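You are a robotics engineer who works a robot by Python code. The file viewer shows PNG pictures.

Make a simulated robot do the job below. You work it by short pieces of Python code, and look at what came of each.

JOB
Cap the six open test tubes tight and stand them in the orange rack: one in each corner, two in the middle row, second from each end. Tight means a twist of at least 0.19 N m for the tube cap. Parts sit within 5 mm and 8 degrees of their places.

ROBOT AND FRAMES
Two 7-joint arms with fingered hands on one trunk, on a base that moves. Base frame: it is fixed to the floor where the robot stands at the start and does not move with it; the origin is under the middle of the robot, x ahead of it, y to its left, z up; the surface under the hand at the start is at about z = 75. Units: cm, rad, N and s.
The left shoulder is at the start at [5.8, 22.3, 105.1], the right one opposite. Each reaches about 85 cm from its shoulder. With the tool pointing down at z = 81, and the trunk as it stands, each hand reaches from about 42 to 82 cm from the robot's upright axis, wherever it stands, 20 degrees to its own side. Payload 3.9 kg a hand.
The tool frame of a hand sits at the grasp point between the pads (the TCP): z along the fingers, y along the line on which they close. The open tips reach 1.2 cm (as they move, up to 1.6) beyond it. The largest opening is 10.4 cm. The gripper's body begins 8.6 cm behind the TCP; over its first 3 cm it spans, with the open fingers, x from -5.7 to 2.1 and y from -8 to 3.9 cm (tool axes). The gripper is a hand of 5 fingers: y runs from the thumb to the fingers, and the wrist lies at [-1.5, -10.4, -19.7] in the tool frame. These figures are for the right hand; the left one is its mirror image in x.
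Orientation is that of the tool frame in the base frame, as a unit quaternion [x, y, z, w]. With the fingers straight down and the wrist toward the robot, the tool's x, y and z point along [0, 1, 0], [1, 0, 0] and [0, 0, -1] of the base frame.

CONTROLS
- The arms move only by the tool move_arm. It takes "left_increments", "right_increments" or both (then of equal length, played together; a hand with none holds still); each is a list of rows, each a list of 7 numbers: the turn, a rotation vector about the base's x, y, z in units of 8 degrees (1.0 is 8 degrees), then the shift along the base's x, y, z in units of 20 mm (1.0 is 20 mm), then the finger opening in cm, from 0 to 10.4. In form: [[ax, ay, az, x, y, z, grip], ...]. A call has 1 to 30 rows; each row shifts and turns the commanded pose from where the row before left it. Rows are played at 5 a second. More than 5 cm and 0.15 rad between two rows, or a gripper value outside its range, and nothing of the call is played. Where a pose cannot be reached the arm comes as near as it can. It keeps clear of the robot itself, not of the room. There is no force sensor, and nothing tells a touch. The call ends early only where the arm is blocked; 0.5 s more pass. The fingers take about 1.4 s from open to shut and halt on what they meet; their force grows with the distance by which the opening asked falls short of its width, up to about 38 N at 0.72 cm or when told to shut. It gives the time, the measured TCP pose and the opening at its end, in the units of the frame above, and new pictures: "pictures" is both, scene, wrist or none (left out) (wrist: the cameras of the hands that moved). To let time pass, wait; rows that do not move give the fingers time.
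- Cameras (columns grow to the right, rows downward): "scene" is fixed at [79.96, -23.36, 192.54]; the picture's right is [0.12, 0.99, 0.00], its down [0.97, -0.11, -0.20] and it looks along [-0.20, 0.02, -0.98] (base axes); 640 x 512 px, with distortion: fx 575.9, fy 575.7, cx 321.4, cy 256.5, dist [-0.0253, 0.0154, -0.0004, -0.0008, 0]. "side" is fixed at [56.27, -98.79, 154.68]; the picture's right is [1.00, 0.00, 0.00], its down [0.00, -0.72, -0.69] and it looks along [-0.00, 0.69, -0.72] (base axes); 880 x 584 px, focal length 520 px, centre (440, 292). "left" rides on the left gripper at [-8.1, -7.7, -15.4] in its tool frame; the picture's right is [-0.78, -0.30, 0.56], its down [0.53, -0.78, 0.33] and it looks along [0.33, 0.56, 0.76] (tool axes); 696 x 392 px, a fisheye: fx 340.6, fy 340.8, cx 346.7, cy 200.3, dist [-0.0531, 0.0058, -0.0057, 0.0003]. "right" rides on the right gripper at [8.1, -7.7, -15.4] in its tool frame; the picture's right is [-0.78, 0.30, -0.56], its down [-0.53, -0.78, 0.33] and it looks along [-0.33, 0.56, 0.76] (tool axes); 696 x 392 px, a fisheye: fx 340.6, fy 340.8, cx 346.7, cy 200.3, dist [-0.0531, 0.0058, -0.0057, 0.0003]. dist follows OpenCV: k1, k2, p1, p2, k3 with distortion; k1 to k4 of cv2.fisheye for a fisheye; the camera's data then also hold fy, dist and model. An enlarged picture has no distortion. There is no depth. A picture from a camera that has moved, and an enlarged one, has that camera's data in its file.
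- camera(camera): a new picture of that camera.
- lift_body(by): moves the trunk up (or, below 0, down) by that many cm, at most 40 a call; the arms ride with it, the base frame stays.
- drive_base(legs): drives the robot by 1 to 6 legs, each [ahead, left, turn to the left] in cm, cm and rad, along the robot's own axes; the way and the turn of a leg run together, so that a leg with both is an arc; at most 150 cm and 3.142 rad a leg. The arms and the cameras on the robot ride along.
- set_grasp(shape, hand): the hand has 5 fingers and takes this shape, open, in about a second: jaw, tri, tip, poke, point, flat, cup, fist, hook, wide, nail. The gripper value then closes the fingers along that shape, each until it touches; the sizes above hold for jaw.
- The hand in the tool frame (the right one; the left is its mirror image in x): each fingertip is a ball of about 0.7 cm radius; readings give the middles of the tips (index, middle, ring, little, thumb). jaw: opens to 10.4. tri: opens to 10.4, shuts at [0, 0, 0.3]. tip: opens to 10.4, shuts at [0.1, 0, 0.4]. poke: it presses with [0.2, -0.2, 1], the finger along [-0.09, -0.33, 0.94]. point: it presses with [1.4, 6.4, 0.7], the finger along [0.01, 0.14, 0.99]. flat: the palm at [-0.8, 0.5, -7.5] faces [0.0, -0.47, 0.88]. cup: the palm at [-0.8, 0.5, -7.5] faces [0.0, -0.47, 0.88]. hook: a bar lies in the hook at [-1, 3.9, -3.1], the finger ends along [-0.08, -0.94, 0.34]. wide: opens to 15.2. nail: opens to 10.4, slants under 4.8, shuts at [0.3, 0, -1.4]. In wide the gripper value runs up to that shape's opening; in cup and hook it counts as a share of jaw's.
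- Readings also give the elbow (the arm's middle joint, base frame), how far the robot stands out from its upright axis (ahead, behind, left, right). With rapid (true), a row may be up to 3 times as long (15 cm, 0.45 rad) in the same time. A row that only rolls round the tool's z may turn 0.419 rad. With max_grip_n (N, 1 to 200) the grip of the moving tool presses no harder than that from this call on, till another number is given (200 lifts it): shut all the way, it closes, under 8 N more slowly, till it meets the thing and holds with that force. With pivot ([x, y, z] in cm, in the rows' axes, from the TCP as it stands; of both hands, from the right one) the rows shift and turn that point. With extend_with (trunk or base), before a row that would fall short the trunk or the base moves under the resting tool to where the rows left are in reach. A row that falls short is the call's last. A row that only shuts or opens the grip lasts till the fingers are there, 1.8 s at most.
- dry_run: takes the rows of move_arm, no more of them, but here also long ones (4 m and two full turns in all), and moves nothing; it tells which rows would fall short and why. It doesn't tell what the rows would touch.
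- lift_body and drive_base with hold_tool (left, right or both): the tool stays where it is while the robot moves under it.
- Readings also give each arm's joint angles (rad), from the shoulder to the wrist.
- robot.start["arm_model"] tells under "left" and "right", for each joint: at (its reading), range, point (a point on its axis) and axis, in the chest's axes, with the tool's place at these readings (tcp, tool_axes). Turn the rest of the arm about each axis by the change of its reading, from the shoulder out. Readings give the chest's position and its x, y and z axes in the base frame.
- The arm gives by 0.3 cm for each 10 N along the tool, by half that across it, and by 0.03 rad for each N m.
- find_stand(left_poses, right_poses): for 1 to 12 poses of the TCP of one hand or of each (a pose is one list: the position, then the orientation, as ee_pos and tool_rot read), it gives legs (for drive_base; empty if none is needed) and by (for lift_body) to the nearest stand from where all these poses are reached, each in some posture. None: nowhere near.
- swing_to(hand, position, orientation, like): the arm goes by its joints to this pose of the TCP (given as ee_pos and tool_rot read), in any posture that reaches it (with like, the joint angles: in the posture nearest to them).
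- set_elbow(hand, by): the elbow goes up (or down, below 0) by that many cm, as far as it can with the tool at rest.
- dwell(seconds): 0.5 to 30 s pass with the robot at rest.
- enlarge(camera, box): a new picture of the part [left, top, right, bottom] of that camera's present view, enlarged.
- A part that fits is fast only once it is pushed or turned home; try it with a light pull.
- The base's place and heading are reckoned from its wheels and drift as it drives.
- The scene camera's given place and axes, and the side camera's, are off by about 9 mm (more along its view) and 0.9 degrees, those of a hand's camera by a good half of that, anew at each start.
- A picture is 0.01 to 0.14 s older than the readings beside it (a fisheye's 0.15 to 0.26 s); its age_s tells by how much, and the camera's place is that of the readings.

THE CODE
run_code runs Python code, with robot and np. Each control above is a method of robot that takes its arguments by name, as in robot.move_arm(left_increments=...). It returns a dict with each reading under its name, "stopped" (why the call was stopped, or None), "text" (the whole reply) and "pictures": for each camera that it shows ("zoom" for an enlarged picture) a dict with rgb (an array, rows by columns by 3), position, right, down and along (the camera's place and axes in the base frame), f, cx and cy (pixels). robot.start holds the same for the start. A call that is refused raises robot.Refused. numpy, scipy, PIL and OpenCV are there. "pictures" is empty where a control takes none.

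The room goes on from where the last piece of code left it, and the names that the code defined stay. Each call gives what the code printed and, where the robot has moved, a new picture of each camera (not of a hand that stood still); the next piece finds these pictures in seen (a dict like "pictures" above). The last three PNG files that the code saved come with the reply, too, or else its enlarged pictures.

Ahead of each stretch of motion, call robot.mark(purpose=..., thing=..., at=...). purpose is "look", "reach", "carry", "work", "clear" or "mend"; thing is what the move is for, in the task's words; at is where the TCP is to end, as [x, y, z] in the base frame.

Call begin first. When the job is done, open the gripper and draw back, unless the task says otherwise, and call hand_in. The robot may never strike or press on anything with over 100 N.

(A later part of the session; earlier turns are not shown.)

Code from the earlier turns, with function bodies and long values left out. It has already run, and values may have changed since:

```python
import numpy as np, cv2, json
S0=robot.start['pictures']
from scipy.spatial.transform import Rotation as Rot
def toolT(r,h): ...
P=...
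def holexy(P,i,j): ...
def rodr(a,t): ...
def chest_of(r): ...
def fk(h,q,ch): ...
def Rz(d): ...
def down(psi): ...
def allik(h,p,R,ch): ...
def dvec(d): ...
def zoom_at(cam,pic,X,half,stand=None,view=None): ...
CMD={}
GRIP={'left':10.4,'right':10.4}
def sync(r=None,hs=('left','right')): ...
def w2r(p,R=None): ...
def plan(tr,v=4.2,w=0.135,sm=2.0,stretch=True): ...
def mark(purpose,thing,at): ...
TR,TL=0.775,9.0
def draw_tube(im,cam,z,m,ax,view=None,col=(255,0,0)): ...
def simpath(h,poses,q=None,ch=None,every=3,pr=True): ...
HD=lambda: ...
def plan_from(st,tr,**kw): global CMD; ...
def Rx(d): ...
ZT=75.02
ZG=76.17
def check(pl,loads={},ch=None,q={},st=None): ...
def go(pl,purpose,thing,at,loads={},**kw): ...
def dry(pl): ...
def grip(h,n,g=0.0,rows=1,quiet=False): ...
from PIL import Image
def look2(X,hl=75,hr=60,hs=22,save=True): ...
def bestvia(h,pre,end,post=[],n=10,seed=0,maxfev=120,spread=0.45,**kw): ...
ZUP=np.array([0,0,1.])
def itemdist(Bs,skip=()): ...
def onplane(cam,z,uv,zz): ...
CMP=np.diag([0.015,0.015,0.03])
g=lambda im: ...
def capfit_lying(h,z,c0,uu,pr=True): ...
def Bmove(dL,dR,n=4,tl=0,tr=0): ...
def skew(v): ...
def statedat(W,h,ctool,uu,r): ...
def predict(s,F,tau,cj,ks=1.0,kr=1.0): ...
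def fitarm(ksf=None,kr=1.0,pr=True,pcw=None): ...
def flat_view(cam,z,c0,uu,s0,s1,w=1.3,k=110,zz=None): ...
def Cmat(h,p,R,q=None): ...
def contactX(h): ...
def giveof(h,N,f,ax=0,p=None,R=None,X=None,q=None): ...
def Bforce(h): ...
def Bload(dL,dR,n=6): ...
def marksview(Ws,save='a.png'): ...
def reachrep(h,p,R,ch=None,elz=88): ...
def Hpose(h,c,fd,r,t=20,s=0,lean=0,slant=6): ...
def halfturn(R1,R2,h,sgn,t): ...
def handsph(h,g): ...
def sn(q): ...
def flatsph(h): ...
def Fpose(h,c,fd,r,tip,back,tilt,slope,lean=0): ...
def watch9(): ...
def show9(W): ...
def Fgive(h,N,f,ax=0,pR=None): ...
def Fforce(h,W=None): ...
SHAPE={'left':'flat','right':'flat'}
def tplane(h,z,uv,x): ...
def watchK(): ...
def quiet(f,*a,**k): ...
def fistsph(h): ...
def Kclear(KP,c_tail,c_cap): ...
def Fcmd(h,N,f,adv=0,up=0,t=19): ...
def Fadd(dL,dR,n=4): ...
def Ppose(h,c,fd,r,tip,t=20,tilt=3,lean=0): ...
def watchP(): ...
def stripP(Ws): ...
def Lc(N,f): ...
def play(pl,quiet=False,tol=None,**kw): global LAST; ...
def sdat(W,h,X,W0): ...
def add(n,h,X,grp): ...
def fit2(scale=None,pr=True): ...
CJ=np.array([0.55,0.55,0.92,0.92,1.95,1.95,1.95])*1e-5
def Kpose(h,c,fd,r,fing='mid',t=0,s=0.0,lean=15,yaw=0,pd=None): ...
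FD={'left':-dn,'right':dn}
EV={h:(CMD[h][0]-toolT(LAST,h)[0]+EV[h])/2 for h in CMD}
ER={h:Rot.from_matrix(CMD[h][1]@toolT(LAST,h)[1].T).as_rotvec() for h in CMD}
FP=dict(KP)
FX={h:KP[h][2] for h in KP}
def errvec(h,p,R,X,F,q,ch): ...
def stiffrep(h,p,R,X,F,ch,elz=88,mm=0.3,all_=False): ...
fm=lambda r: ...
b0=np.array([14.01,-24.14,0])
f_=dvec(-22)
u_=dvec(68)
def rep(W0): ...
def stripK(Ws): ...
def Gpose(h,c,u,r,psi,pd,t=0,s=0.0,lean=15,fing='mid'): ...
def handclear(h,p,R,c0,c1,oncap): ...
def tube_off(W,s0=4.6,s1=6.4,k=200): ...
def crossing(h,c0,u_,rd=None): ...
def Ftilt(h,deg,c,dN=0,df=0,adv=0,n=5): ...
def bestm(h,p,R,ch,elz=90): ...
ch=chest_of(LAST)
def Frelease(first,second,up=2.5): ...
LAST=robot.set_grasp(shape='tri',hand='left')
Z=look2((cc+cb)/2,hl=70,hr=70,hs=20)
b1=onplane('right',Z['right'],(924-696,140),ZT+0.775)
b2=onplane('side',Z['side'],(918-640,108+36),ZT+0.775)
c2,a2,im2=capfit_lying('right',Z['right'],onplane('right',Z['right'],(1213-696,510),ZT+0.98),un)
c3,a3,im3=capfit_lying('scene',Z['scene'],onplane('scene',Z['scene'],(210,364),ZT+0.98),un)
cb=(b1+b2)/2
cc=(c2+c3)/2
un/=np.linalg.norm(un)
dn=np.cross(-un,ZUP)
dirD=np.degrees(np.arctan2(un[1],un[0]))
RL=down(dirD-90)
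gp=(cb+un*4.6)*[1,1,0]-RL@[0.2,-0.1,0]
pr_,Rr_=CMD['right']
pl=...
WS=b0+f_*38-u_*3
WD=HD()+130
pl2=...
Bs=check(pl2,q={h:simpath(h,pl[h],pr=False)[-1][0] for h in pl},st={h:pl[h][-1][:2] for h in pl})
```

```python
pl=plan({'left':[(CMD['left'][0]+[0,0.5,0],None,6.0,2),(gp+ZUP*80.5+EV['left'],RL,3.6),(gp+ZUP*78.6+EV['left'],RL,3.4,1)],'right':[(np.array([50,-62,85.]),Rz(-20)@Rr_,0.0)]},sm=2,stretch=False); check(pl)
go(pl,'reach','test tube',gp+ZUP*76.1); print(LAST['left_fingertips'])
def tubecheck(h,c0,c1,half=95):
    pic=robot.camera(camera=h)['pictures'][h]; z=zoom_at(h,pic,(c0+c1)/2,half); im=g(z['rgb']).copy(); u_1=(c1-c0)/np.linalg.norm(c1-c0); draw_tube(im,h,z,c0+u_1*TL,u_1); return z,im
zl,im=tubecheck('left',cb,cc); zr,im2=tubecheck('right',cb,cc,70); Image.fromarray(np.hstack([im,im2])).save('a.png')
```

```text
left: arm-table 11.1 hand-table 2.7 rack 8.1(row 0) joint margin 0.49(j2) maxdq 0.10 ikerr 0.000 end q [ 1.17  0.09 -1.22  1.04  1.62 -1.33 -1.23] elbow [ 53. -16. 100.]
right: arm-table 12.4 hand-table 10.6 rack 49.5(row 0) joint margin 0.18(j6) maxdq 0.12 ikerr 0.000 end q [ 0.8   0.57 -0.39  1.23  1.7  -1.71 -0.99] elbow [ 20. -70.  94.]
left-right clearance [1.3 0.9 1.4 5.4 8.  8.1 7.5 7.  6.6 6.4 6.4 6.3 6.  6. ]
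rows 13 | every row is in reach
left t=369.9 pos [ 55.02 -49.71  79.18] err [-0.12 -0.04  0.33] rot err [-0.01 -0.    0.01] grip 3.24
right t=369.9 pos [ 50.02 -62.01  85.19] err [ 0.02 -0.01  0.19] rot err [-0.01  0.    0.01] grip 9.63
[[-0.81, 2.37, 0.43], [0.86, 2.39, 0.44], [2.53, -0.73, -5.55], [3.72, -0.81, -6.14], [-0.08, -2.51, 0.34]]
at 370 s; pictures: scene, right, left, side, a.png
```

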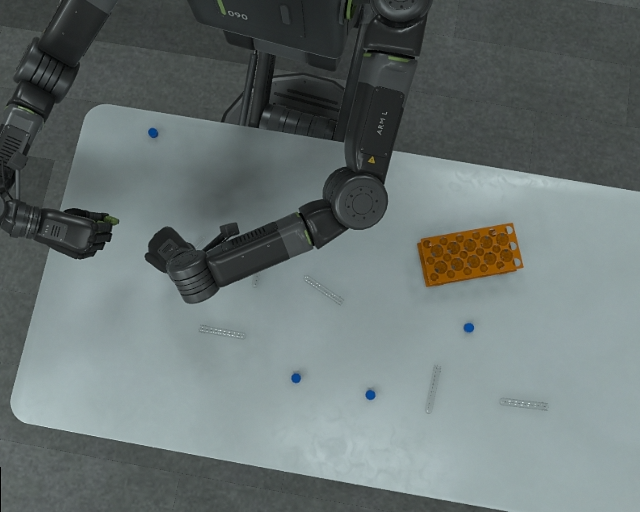

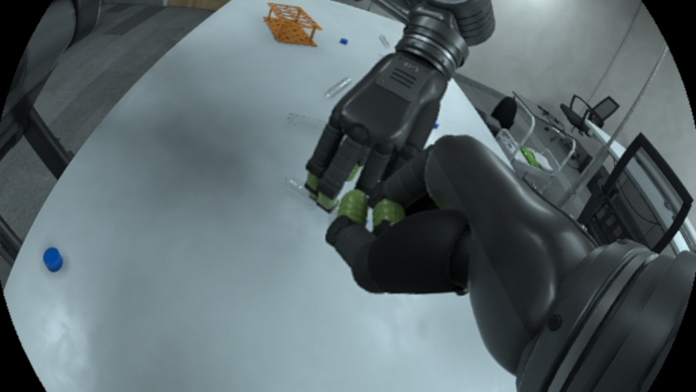

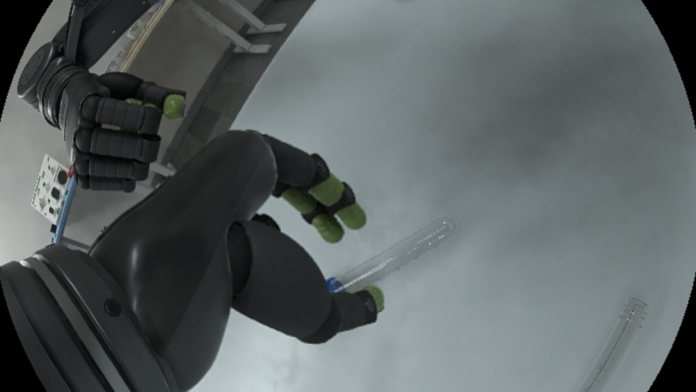

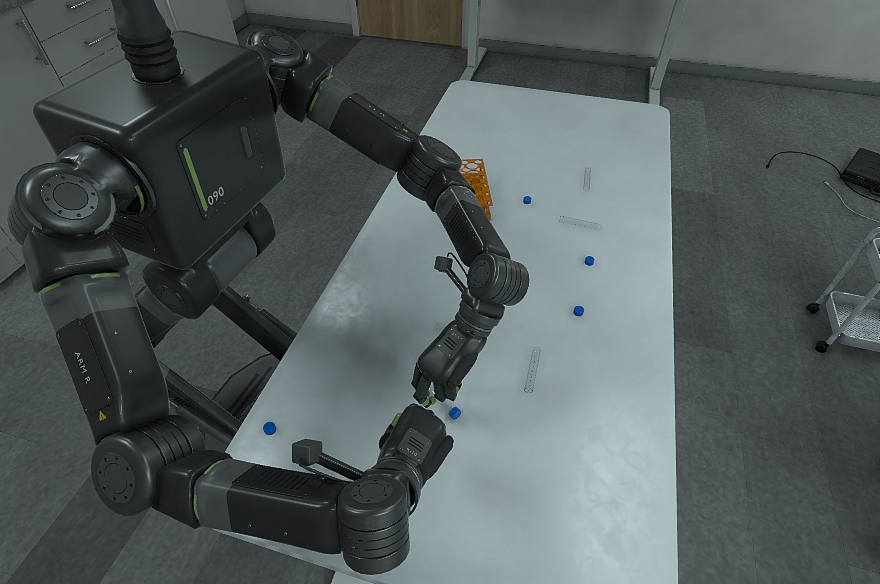

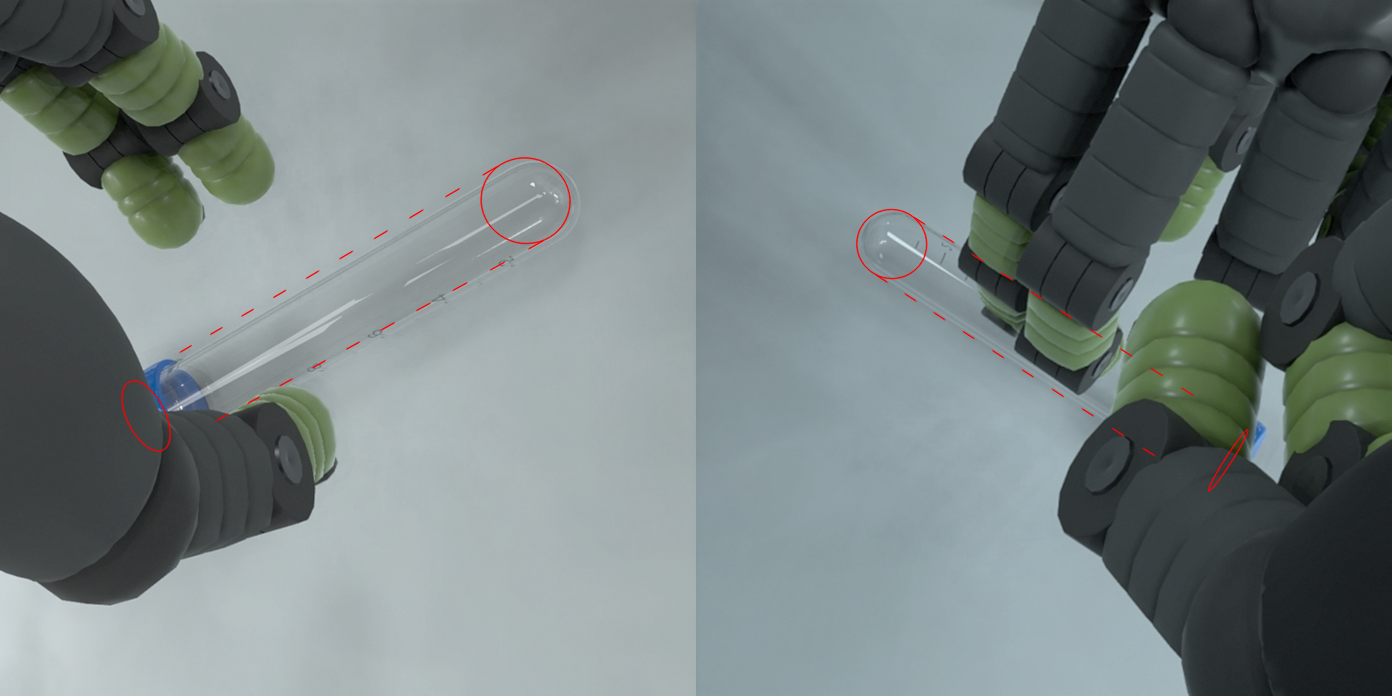

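```python
p_,R_=toolT(LAST,'left'); EV['left']=CMD['left'][0]-p_; print(EV['left'],R_.T@(cb+un*4.6-p_))
tgt=gp+ZUP*76.2+dn*0.1+EV['left']; RLg=RL@Rx(-1.0)
pl=plan({'left':[(tgt+ZUP*0.5,RLg,3.1,2),(tgt,RLg,3.0,2)]},sm=1.0); mark('reach','test tube',tgt); play(pl)
grip('left',8); print(LAST['left_fingertips'])
p,R=CMD['left']; mark('carry','test tube',WS+ZUP*76.2); play({'left':[(p+ZUP*z_,R,0.0) for z_ in(0,0.15,0.5,1.2,2.4,3.8)]})
zl,im=tubecheck('left',cb+ZUP*3.8,cc+ZUP*3.8); zs=zoom_at('side',S0['side'],(cb+cc)/2+ZUP*3.8,26); Image.fromarray(np.hstack([im[56:640],g(zs['rgb'])])).save('a.png')
```

```text
[ 0.12  0.04 -0.33] [ 0.04 -0.23  3.38]
left t=371.3 pos [ 55.13 -49.47  76.36] err [-0.08 -0.05  0.49] rot err [-0. -0.  0.] grip 3.01
left t=372.7 pos [ 55.15 -49.46  76.36] err [-0.06 -0.04  0.49] rot err [-0.   -0.    0.01] grip 0.95
[[-0.87, 1.06, 0.38], [0.88, 1.24, 0.44], [2.55, -0.66, -5.78], [3.67, -0.79, -6.34], [0.06, -1.56, 0.32]]
left t=374.1 pos [ 55.16 -49.57  80.05] err [-0.05 -0.15  0.38] rot err [-0.   -0.    0.01] grip 1.09
at 374 s; pictures: scene, left, side, a.png
```

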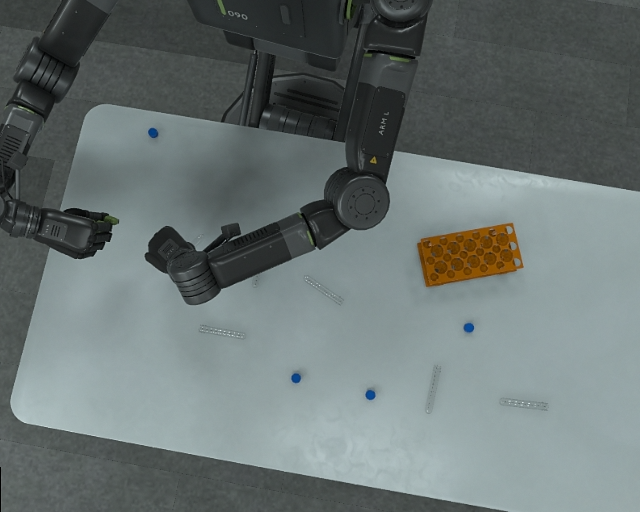

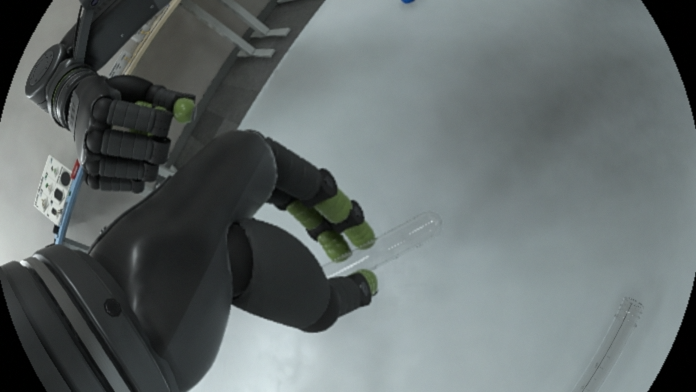

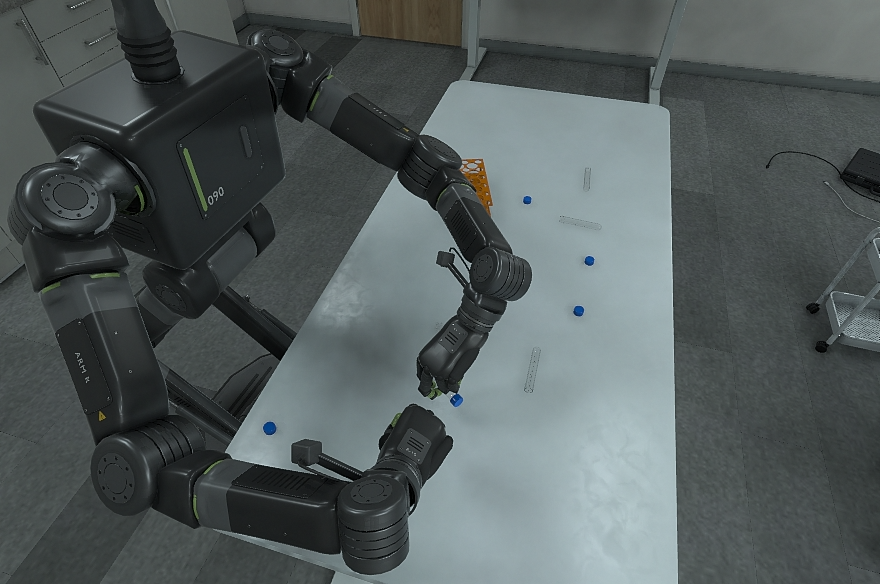

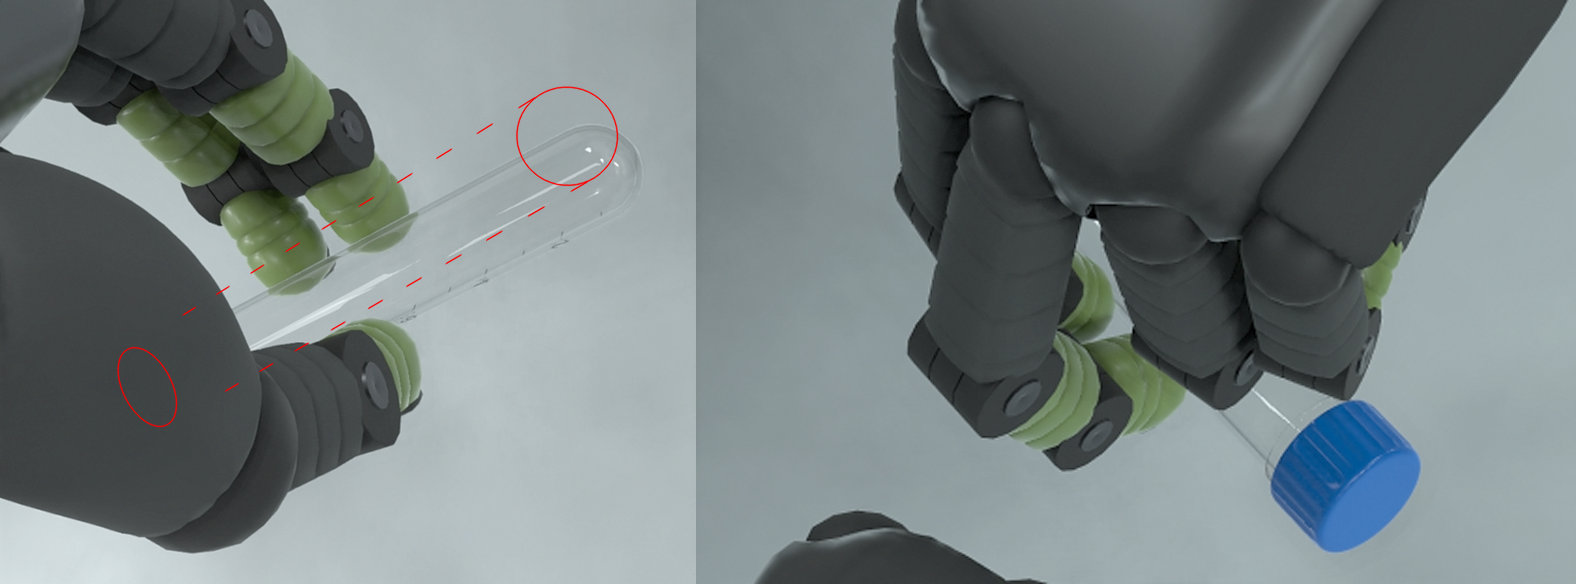

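```python
p,R=CMD['left']; psi0=dirD-90; yawoff=-4
for WDr in(130,):
    WD=HD()+WDr; psi1=WD-90-yawoff*0
    pl=plan({'left':[(p*0.6+(WS+ZUP*82)*0.4+[1,0,1.5],down(psi0*0.5+psi1*0.5),0),(WS+ZUP*79+EV['left'],down(psi1),0),(WS+ZUP*76.9+EV['left'],down(psi1)@Rx(-1),0,2)]},sm=2); Bs=check(pl); itemdist(Bs); d_=dry(pl); print(d_['text'][:600])
```

```text
left: arm-table 8.0 hand-table 0.4 rack 9.5(row 14) joint margin 0.05(j6) maxdq 0.42 ikerr 0.000 end q [ 1.28  0.03 -1.8   1.76  0.76 -1.94  2.45] elbow [ 53. -18. 102.]
left-right clearance [ 6.5  6.6  6.9  7.4  7.9  8.3  8.5  8.6  8.8  9.1  9.3  9.7 10.2 10.7 11.2 11.9 12.5 13.2 13.3 12.4 11.4 10.5  9.7  9.1  8.8  8.7]
left to loose parts 5.6 (row 25)
right to loose parts 16.6 (row 0)
rows 25 | every row is in reach
every row is in reach
left fingertips at the last pose, as now bent (base frame): [[49.4, -41.6, 76.5], [48.9, -39.9, 76.5], [46.8, -38.9, 83.4], [46.3, -37.8, 83.9], [46.7, -41.5, 76.5]]
at 374 s; pictures: scene, side
```

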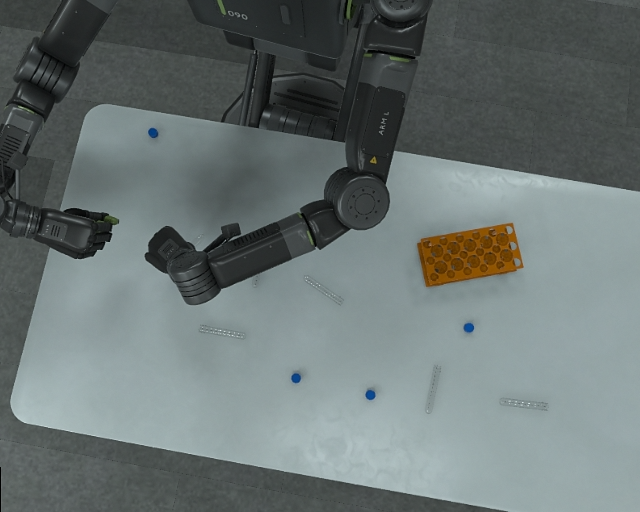

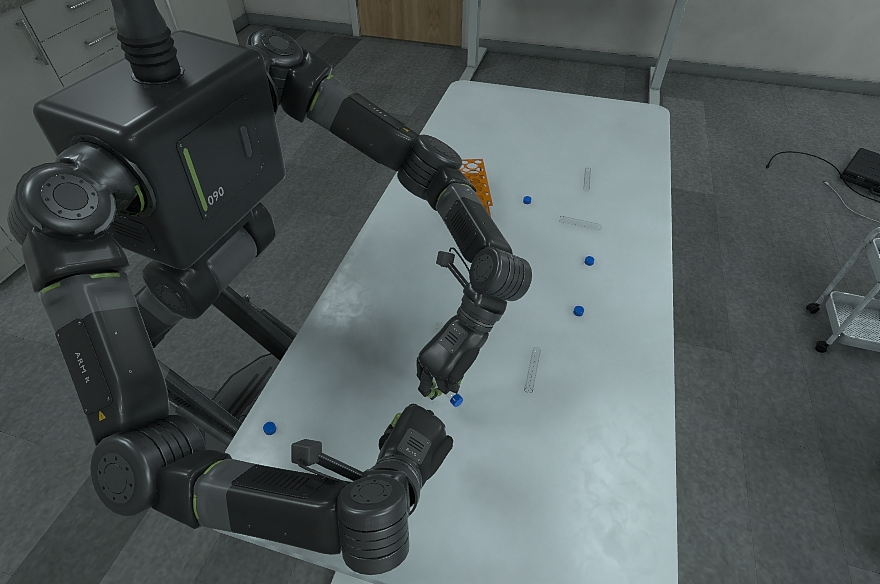

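```python
mark('carry','test tube',WS+ZUP*76.3); play(pl); print(LAST['left_joint angles'],LAST['left_fingertips'])
assert LAST['left_grip_width']>0.7
p_,R_=toolT(LAST,'left'); p,R=CMD['left']; dz=76.3-p_[2]; print(dz)
play({'left':[(p,R,0.0),(p+ZUP*dz*0.7,R,0.0),(p+ZUP*dz,R,0.0),(p+ZUP*dz,R,3.0)]})
zs=zoom_at('side',S0['side'],WS+ZUP*76,26); zl=zoom_at('left',robot.camera(camera='left')['pictures']['left'],WS+ZUP*76,100); Image.fromarray(np.hstack([g(zl['rgb'][56:640]),g(zs['rgb'])])).save('a.png')
```

```text
left t=379.7 pos [ 48.1  -41.12  76.98] err [-0.14 -0.    0.41] rot err [ 0.01 -0.    0.  ] grip 0.89
[1.285, 0.033, -1.803, 1.765, 0.77, -1.951, 2.461] [[-0.87, 1.06, 0.38], [0.79, 1.1, 0.4], [2.56, -0.43, -6.58], [3.71, -0.61, -7.17], [0.06, -1.56, 0.32]]
-0.6800000000000068
left t=381.7 pos [ 48.1  -41.    76.28] err [-0.14  0.12  0.39] rot err [0.01 0.   0.  ] grip 3.08
at 382 s; pictures: scene, left, side, a.png
```

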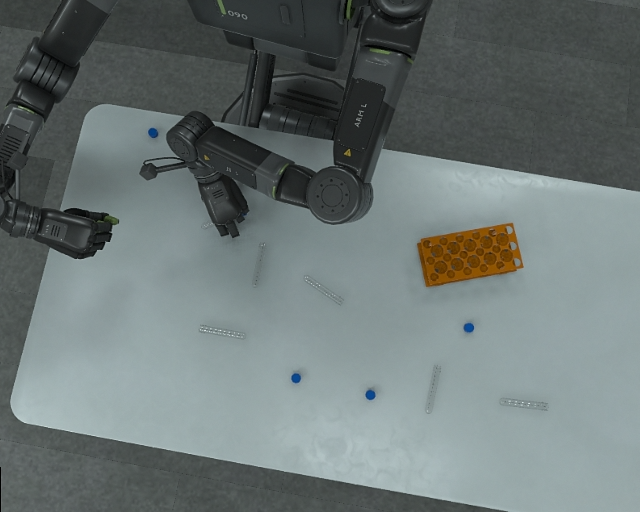

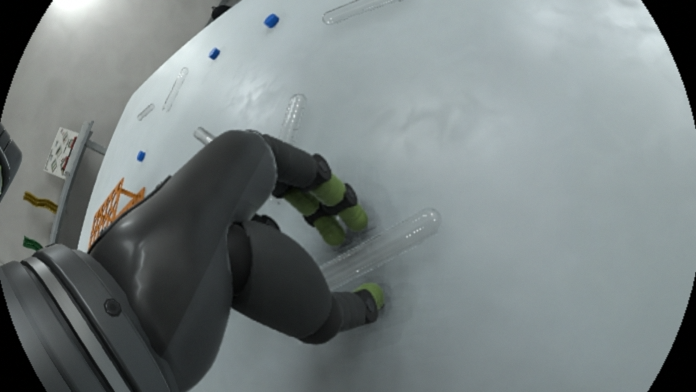

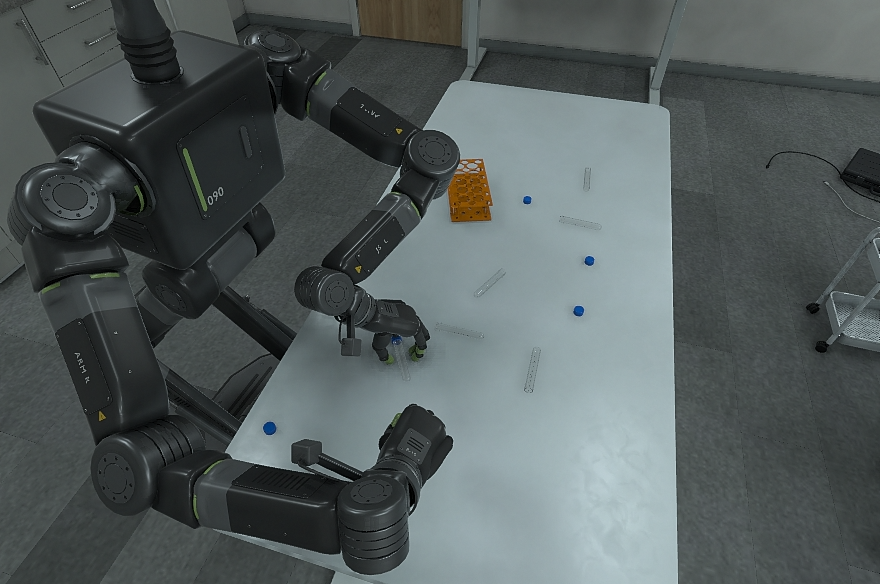

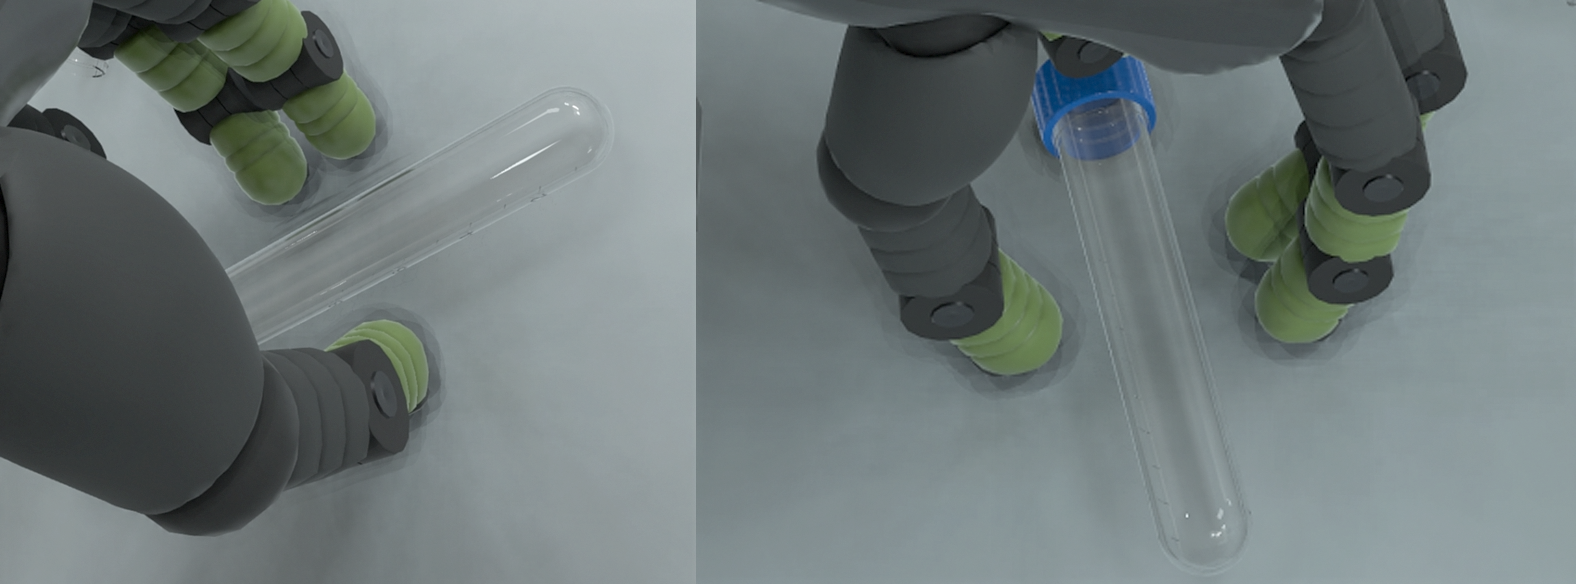

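```python
b1=onplane('left',zl,(567,130+56),ZT+0.775); b2=onplane('side',zs,(1204-696,530),ZT+0.775); c2=onplane('side',zs,(1093-696,108),ZT+0.98); print(b1,b2,c2)
def setax(b,c):
    global cb,cc,un,dn,FD,dirD
    cb=np.r_[b[:2],ZT+0.775]; cc=np.r_[c[:2],ZT+0.98]; un=(cc-cb)*[1,1,0]; L_=np.linalg.norm(un); un/=L_; dn=np.cross(-un,ZUP); FD={'right':-dn,'left':dn}; dirD=np.degrees(np.arctan2(un[1],un[0])); print('tail',cb[:2],'cap',cc[:2],'len %.2f dir %.1f'%(L_,dirD))
setax((b1+b2)/2,c2)
def presspose(tt=3,tc=1):
    return {'right':Gpose('right',cb+un*1.0+ZUP*0.24,un,0.775,dirD-45,-dn,t=tt,s=0.4,lean=16),'left':Gpose('left',cc-un*0.2+ZUP*0.2,un,0.98,dirD+137,dn,t=tc,s=0.4,lean=15)}
KP=presspose(); SHAPE['left']='fist'; print(Kclear(KP,cb,cc)); SHAPE['left']='tri'
p,R=CMD['left']; EV['right']=CMD['right'][0]-toolT(LAST,'right')[0]
hl=KP['left'][0]+ZUP*6.5+un*2.0+EV['left']; hr=KP['right'][0]+ZUP*4-un*2.5+EV['right']
psiL=dirD+137-360; psi1=WD-90
wl=[(p+ZUP*3.0,R,3.0,2),((p+hl)/2+ZUP*4+[1,2,0],down((psi1+psiL)/2)@Rx(-5),3.0),(hl,KP['left'][1],3.0)]
wr=[(*CMD['right'],0.0,9),(hr,KP['right'][1],0.0)]
pl=plan({'left':wl,'right':wr},sm=2,stretch=False); Bs=check(pl); itemdist(Bs)
qq={h:simpath(h,pl[h]+[(KP[h][0],KP[h][1],0)],pr=False)[-1] for h in pl}; ch=chest_of(LAST)
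for h,F in(('right',ZUP*52+dn*15.5),('left',ZUP*38-dn*12)): e=errvec(h,*KP[h],F,qq[h][0],ch); print(h,'err %.2f'%np.linalg.norm(e[:3]),e[:3],'elbow',qq[h][1],[(round(x[0],2),int(x[1])) for x in stiffrep(h,*KP[h],F,ch,all_=True)[::3]])
```

```text
[ 49.51 -45.62  75.8 ] [ 49.37 -45.64  75.8 ] [ 47.08 -37.28  76.  ]
tail [ 49.44 -45.63] cap [ 47.08 -37.28] len 8.67 dir 105.8

  right table 0.94(43) i 0.96/4.85 m 0.22/5.58 r 0.47/7.30 l 1.62/9.00 th 0.65/3.74
  left table 1.05(43) i 1.43/1.09 m 0.41/0.20 r 0.60/0.81 l 1.91/2.16 th 1.76/1.46
  gap 2.63 (13,40)
left: arm-table 15.3 hand-table -0.3 rack 19.9(row 20) joint margin 0.05(j6) maxdq 0.20 ikerr 0.000 end q [ 1.78  0.58 -2.42  1.87  0.16  0.45  1.24] elbow [ 58.  -0. 116.]
right: arm-table 5.4 hand-table 4.8 rack 44.1(row 15) joint margin 0.29(j6) maxdq 0.11 ikerr 0.000 end q [ 0.48  0.46 -0.47  1.64  1.5  -1.4  -0.79] elbow [ 15. -64.  87.]
left-right clearance [ 8.4  8.6  9.1 10.2 12.  14.1 16.3 18.1 18.4 18.6 17.8 15.1 11.7  8.5  6.2  5.6  5.7  5.6  5.6  5.8  6.   6.2  6.3]
left to loose parts 4.8 (row 0)
right to loose parts 9.7 (row 15)
right err 2.59 [ 0.31 -0.13  2.56] elbow [ 14.41 -62.48  85.88] [(np.float64(2.4), 109), (np.float64(2.44), 104), (np.float64(2.5), 101), (np.float64(2.54), 100), (np.float64(2.59), 97), (np.float64(2.61), 95), (np.float64(2.63), 88), (np.float64(2.64), 92), (np.float64(2.64), 91)]
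left err 2.03 [ 0.79 -0.38  1.83] elbow [ 58.12  -3.18 110.75] [(np.float64(2.08), 107), (np.float64(2.19), 103), (np.float64(2.22), 101), (np.float64(2.27), 98), (np.float64(2.29), 88), (np.float64(2.3), 89), (np.float64(2.3), 95), (np.float64(2.31), 93), (np.float64(2.31), 92)]
at 382 s; pictures: none, as the robot has not moved
```

```python
def exL(ps,L):
    Q=np.array([l[0] for l in L]); return 8*max(0,Q[:,5].max()+0.3)+0.1*max(0,L[-1][1][2]-110)
wl=bestvia('left',[(p+ZUP*3.0,R,3.0,2)],(hl,KP['left'][1],3.0),n=14,elz=98,extra=exL)
def exR(ps,L): return 0.25*max(0,104-L[-1][1][2])
wr=bestvia('right',[],(hr,KP['right'][1],0.0),n=10,elz=90,extra=exR)
pl=plan({'left':wl,'right':[(*CMD['right'],0.0,7)]+wr},sm=2,stretch=False); Bs=check(pl); itemdist(Bs)
qq={h:simpath(h,pl[h]+[(KP[h][0],KP[h][1],0)],pr=False)[-1] for h in pl}
for h,F in(('right',ZUP*52+dn*15.5),('left',ZUP*38-dn*12)): e=errvec(h,*KP[h],F,qq[h][0],ch); print(h,'err %.2f'%np.linalg.norm(e[:3]),qq[h][0],qq[h][1])
```

```text
[3.9, 4.0, 4.9, 8.9, 9.0, 9.0, 9.4, 9.4, 10.1, 10.2, 10.3, 11.0, 13.4, 16.7]
left via [ 0.15 -0.06  0.1   0.27  0.55 -0.1 ] cost 3.73
[4.7, 4.7, 4.7, 4.8, 4.8, 4.8, 4.9, 5.0, 5.0, 5.6]
right via [ 0.04  0.01  0.01 -0.07  0.05 -0.06] cost 4.63
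left: arm-table 15.3 hand-table -0.3 rack 13.6(row 24) joint margin 0.05(j6) maxdq 0.22 ikerr 0.000 end q [ 1.02  0.8  -1.4   1.87  1.98 -0.81 -0.88] elbow [ 52.   7. 100.]
right: arm-table 5.4 hand-table 4.8 rack 44.1(row 14) joint margin 0.29(j6) maxdq 0.12 ikerr 0.000 end q [ 0.48  0.46 -0.47  1.64  1.51 -1.4  -0.79] elbow [ 15. -64.  87.]
left-right clearance [ 8.4  8.6  9.1 10.1 11.4 12.9 14.3 15.6 16.  13.4  9.5  6.   3.3  2.3  2.2  2.4  2.9  3.1  3.4  3.8  4.4  5.1  5.9  6.2  6.3]
left to loose parts 4.8 (row 0)
right to loose parts 9.8 (row 14)
right err 2.59 [ 0.41  0.43 -0.51  1.61  1.46 -1.33 -0.85] [ 14.41 -62.56  85.93]
left err 2.29 [ 0.93  0.68 -1.42  1.69  1.98 -0.79 -1.02] [51.74  4.66 96.7 ]
at 382 s; pictures: none, as the robot has not moved
```

```python
mark('work','test tube',KP['right'][0]); LAST=robot.set_elbow(hand='right',by=16); print(LAST['right_elbow'],LAST['right_joint angles'])
pl=plan({'left':wl,'right':[(*CMD['right'],0.0,12),(hr,KP['right'][1],0.0,8)]},sm=2,stretch=False); Bs=check(pl)
qq={h:simpath(h,pl[h]+[(KP[h][0],KP[h][1],0)],pr=False)[-1] for h in pl}; ch=chest_of(LAST)
for h,F in(('right',ZUP*52+dn*15.5),('left',ZUP*38-dn*12)): e=errvec(h,*KP[h],F,qq[h][0],ch); print(h,'err %.2f'%np.linalg.norm(e[:3]),qq[h][0],qq[h][1])
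go(pl,'work','tube cap',KP['left'][0])
LAST=robot.set_grasp(shape='fist',hand='left'); GRIP['left']=0.0; SHAPE['left']='fist'
Z=look2((cc+cb)/2,hl=90,hr=90,hs=20)
```

```text
[19.95, -76.64, 110.02] [1.492, 0.86, -1.785, 1.243, 2.628, -1.189, -1.328]
left: arm-table 15.3 hand-table -0.3 rack 13.6(row 24) joint margin 0.05(j6) maxdq 0.22 ikerr 0.000 end q [ 1.02  0.8  -1.4   1.87  1.98 -0.81 -0.88] elbow [ 52.   8. 100.]
right: arm-table 12.8 hand-table 4.8 rack 44.1(row 22) joint margin 0.23(j5) maxdq 0.07 ikerr 0.000 end q [ 1.36  0.79 -1.87  1.64  2.53 -0.63 -1.21] elbow [ 21. -76. 106.]
left-right clearance [ 8.4  8.6  9.1 10.1 11.4 12.9 14.3 15.6 16.9 17.6 17.5 17.4 17.2 16.6 15.2 13.4 11.8 10.2  8.4  6.9  5.7  5.4  5.9  6.2  6.3]
right err 2.46 [ 1.27  0.74 -1.87  1.61  2.52 -0.56 -1.26] [ 22.24 -74.42 104.01]
left err 2.29 [ 0.93  0.68 -1.42  1.69  1.98 -0.79 -1.02] [51.77  4.68 96.67]
rows 24 | every row is in reach
left t=389.7 pos [ 45.1  -34.25  80.86] err [-0.08 -0.03  0.32] rot err [-0. -0.  0.] grip 3.05
right t=389.7 pos [ 47.63 -46.64  78.17] err [-0.17 -0.19  0.19] rot err [-0.01  0.    0.01] grip 9.63
at 391 s; pictures: scene, right, left, side, a.png, b.png
```

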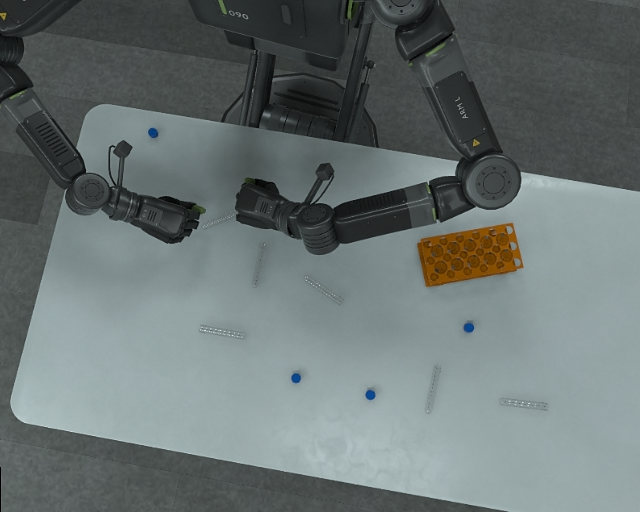

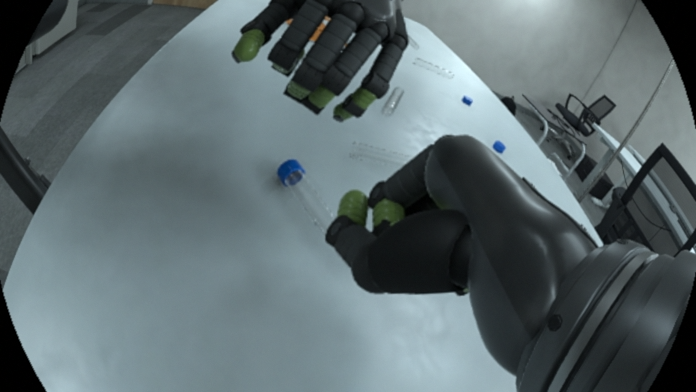

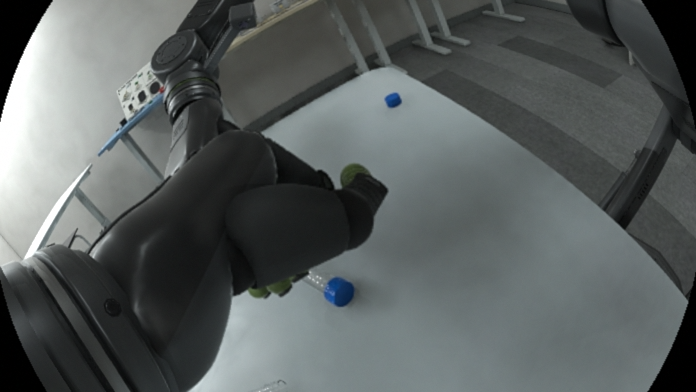

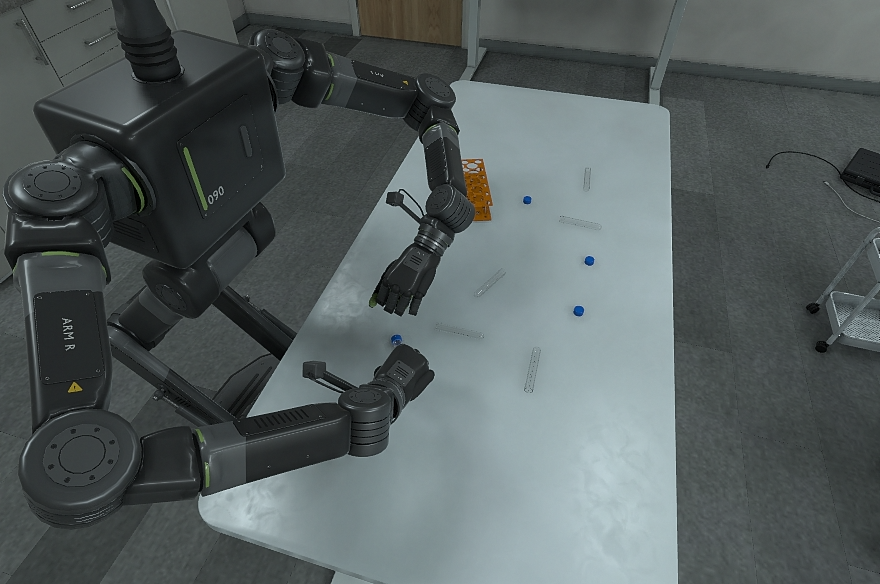

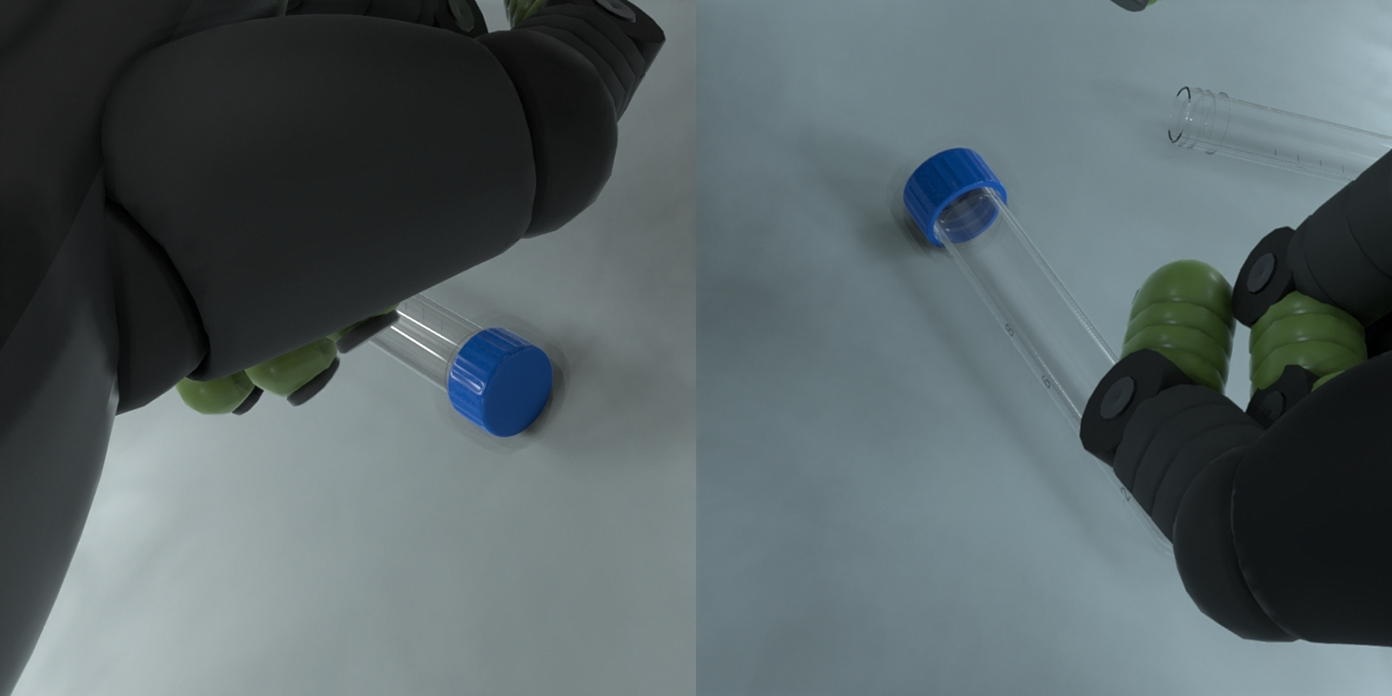

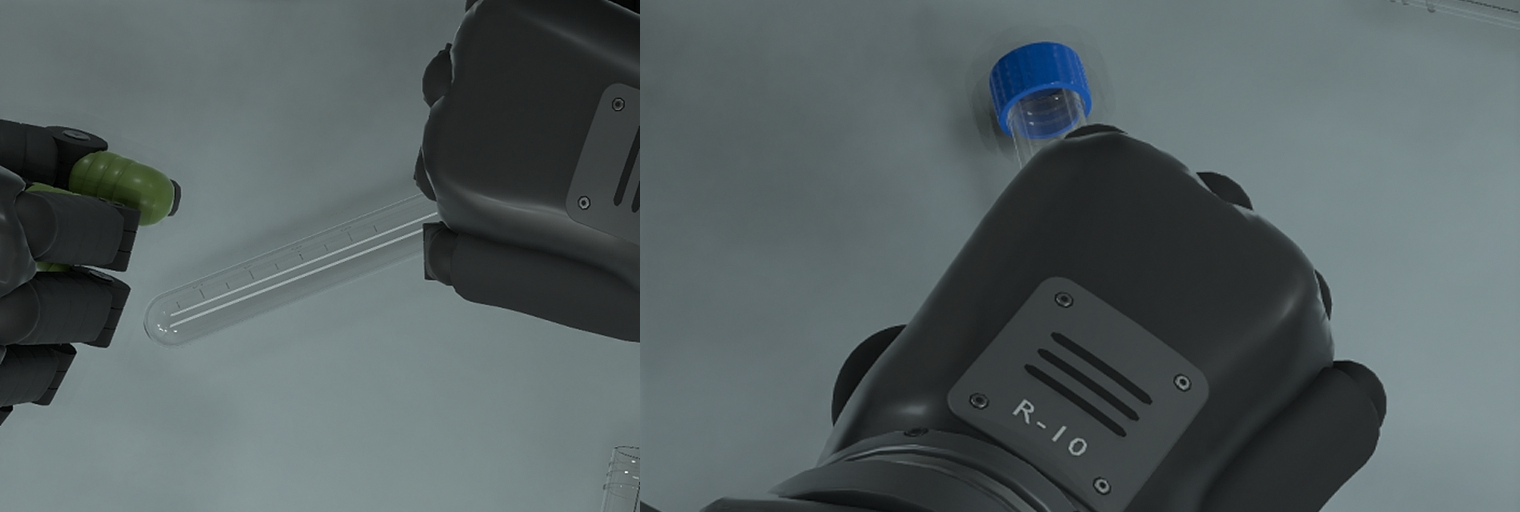

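```python
cs=[capfit_lying(cam,Z[cam],onplane(cam,Z[cam],uv,ZT+0.98),un)[0] for cam,uv in(('left',(500,382)),('right',(956-696,196)),('side',(1041-640,90+36)))]
b1=onplane('scene',Z['scene'],(170,319),ZT+0.775); setax(b1,np.average(cs,0,[2,1,1]))
def Fcmd2(h,N,f,adv=0,tilt=0,up=0):
    p,R,X=FP[h]; gv=Fgive(h,N,f); c=X-ZUP*1.0; Q=rodr(np.cross(ZUP,FD[h]),np.radians(tilt))
    return c+Q@(p-c)+EV[h]-gv[:3]-ZUP*(0.002*N-up)+FD[h]*adv,Rot.from_rotvec(-gv[3:]).as_matrix()@Q@R,0.0
def Cmat(h,p,R,q=None):
    q=np.array((QN[h] if QN else LAST[h+'_joint angles']) if q is None else q); _,_,ps,axs=fk(h,q,chest_of(LAST)); J=np.vstack([np.cross(axs,p-ps).T,axs.T])
    C=J@np.diag(CJ)@J.T; C[:3,:3]+=R@CMP@R.T; C[3:,3:]+=0.0003*np.eye(3); return C
def press1(Nt=36,Nc=27):
    global KP,FP,FX,QN,ER
    KP=presspose(); FP=dict(KP); FX={h:KP[h][2] for h in KP}; ER={h:Rot.from_matrix(CMD[h][1]@toolT(LAST,h)[1].T).as_rotvec() for h in CMD}
    QN={h:simpath(h,[(KP[h][0],KP[h][1],0)],pr=False)[-1][0] for h in KP}
    return plan({h:[Fcmd2(h,0,0,up=1.8)+(4,),Fcmd2(h,0,0,up=0.3)+(2,),Fcmd2(h,0,0)+(1,),Fcmd2(h,N,f)+(4,)] for h,N,f in(('left',Nc,4.5),('right',Nt,5))},sm=1.2)
EV={'left':np.array([0.11,0.0,-0.37]),'right':np.array([0.1,0.12,-0.19])}
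pl=press1(); Bs=check(pl); itemdist(Bs); mark('work','tube cap',KP['left'][0]); play(pl)
def watchK():
    o={'rd':LAST,'cmd':dict(CMD),'R':robot.camera(camera='right')['pictures']['right']}
    m=(cb+cc)/2; o['r']=zoom_at('right',o['R'],m+ZUP*0.5,90); o['side']=zoom_at('side',S0['side'],m+ZUP,26); o['scene']=zoom_at('scene',S0['scene'],m+ZUP,30); return o
def stripK(Ws):
    w=min(600,1800//len(Ws)); rs=lambda im:cv2.resize(g(im),(w,int(round(im.shape[0]*w/im.shape[1]))),interpolation=cv2.INTER_CUBIC)
    fl=lambda W:np.repeat(np.vstack([flat_view(cam,W[k_],cb,un,1.5,9.6,w=1.5,k=w/8.0)[:,:w] for cam,k_ in(('scene','scene'),('right','r'))])[...,None],3,2)
    im=np.vstack([np.hstack([rs(W['r']['rgb'][60:520,80:620]) for W in Ws]),np.hstack([rs(W['scene']['rgb'][80:420,110:530]) for W in Ws]),np.hstack([fl(W) for W in Ws])]); Image.fromarray(im).save('a.png')
K1=watchK(); stripK([K1]); uu=(cc-cb)/np.linalg.norm(cc-cb)
for h in FP: print(Fforce(h)); print('    ',crossing(h,cb,uu))
```

```text
left cap [ 47.07 -37.17  75.99] dir 107.1 cost 5.7
right cap [ 47.15 -37.27  75.99] dir 107.1 cost 10.7
side cap [ 47.06 -37.13  75.99] dir 104.9 cost 9.7
tail [ 49.35 -45.64] cap [ 47.09 -37.19] len 8.75 dir 105.0
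left: arm-table 7.5 hand-table -0.8 rack 9.2(row 13) joint margin 0.64(j4) maxdq 0.04 ikerr 0.000 end q [ 0.92  0.66 -1.44  1.63  2.   -0.81 -1.05] elbow [52.  4. 96.]
right: arm-table 7.1 hand-table -1.1 rack 41.8(row 6) joint margin 0.48(j5) maxdq 0.02 ikerr 0.000 end q [ 1.14  0.73 -1.74  1.56  2.37 -0.61 -1.15] elbow [ 21. -74. 101.]
left-right clearance [7.2 6.7 5.6 4.5 3.5 2.7 2.5 2.5 2.6 2.6 2.7 2.8 2.8 2.9]
left to loose parts 2.5 (row 13)
right to loose parts 9.5 (row 10)
left t=394.5 pos [ 45.27 -36.08  74.31] err [-0.01 -0.35  1.8 ] rot err [-0.03 -0.02  0.  ] grip 0.00
right t=394.5 pos [ 46.89 -43.82  74.11] err [0.19 0.17 2.03] rot err [-0.   -0.04  0.  ] grip 9.63
right N 37 push 6 axial 4 | give [0.29 0.29 1.84] [  1. -41.   2.] resid [ 0.  -0.3 -0.   0.  -0.   0.5] | real-plan [-0.13  0.23 -0.04] [-7. -2.  4.]
     along tube 1.45 along link 0.57 dist 1.71 slope 4.8
left N 28 push -2 axial 2 | give [ 0.1  -0.35  1.43] [-25. -17.   2.] resid [ 0.2  0.1 -0.1 -0.2  0.1 -0.5] | real-plan [-0.36 -0.01 -0.06] [ 0. -6. -3.]
     along tube 9.12 along link -0.21 dist 1.89 slope -0.2
at 394 s; pictures: scene, right, left, side, a.png
```

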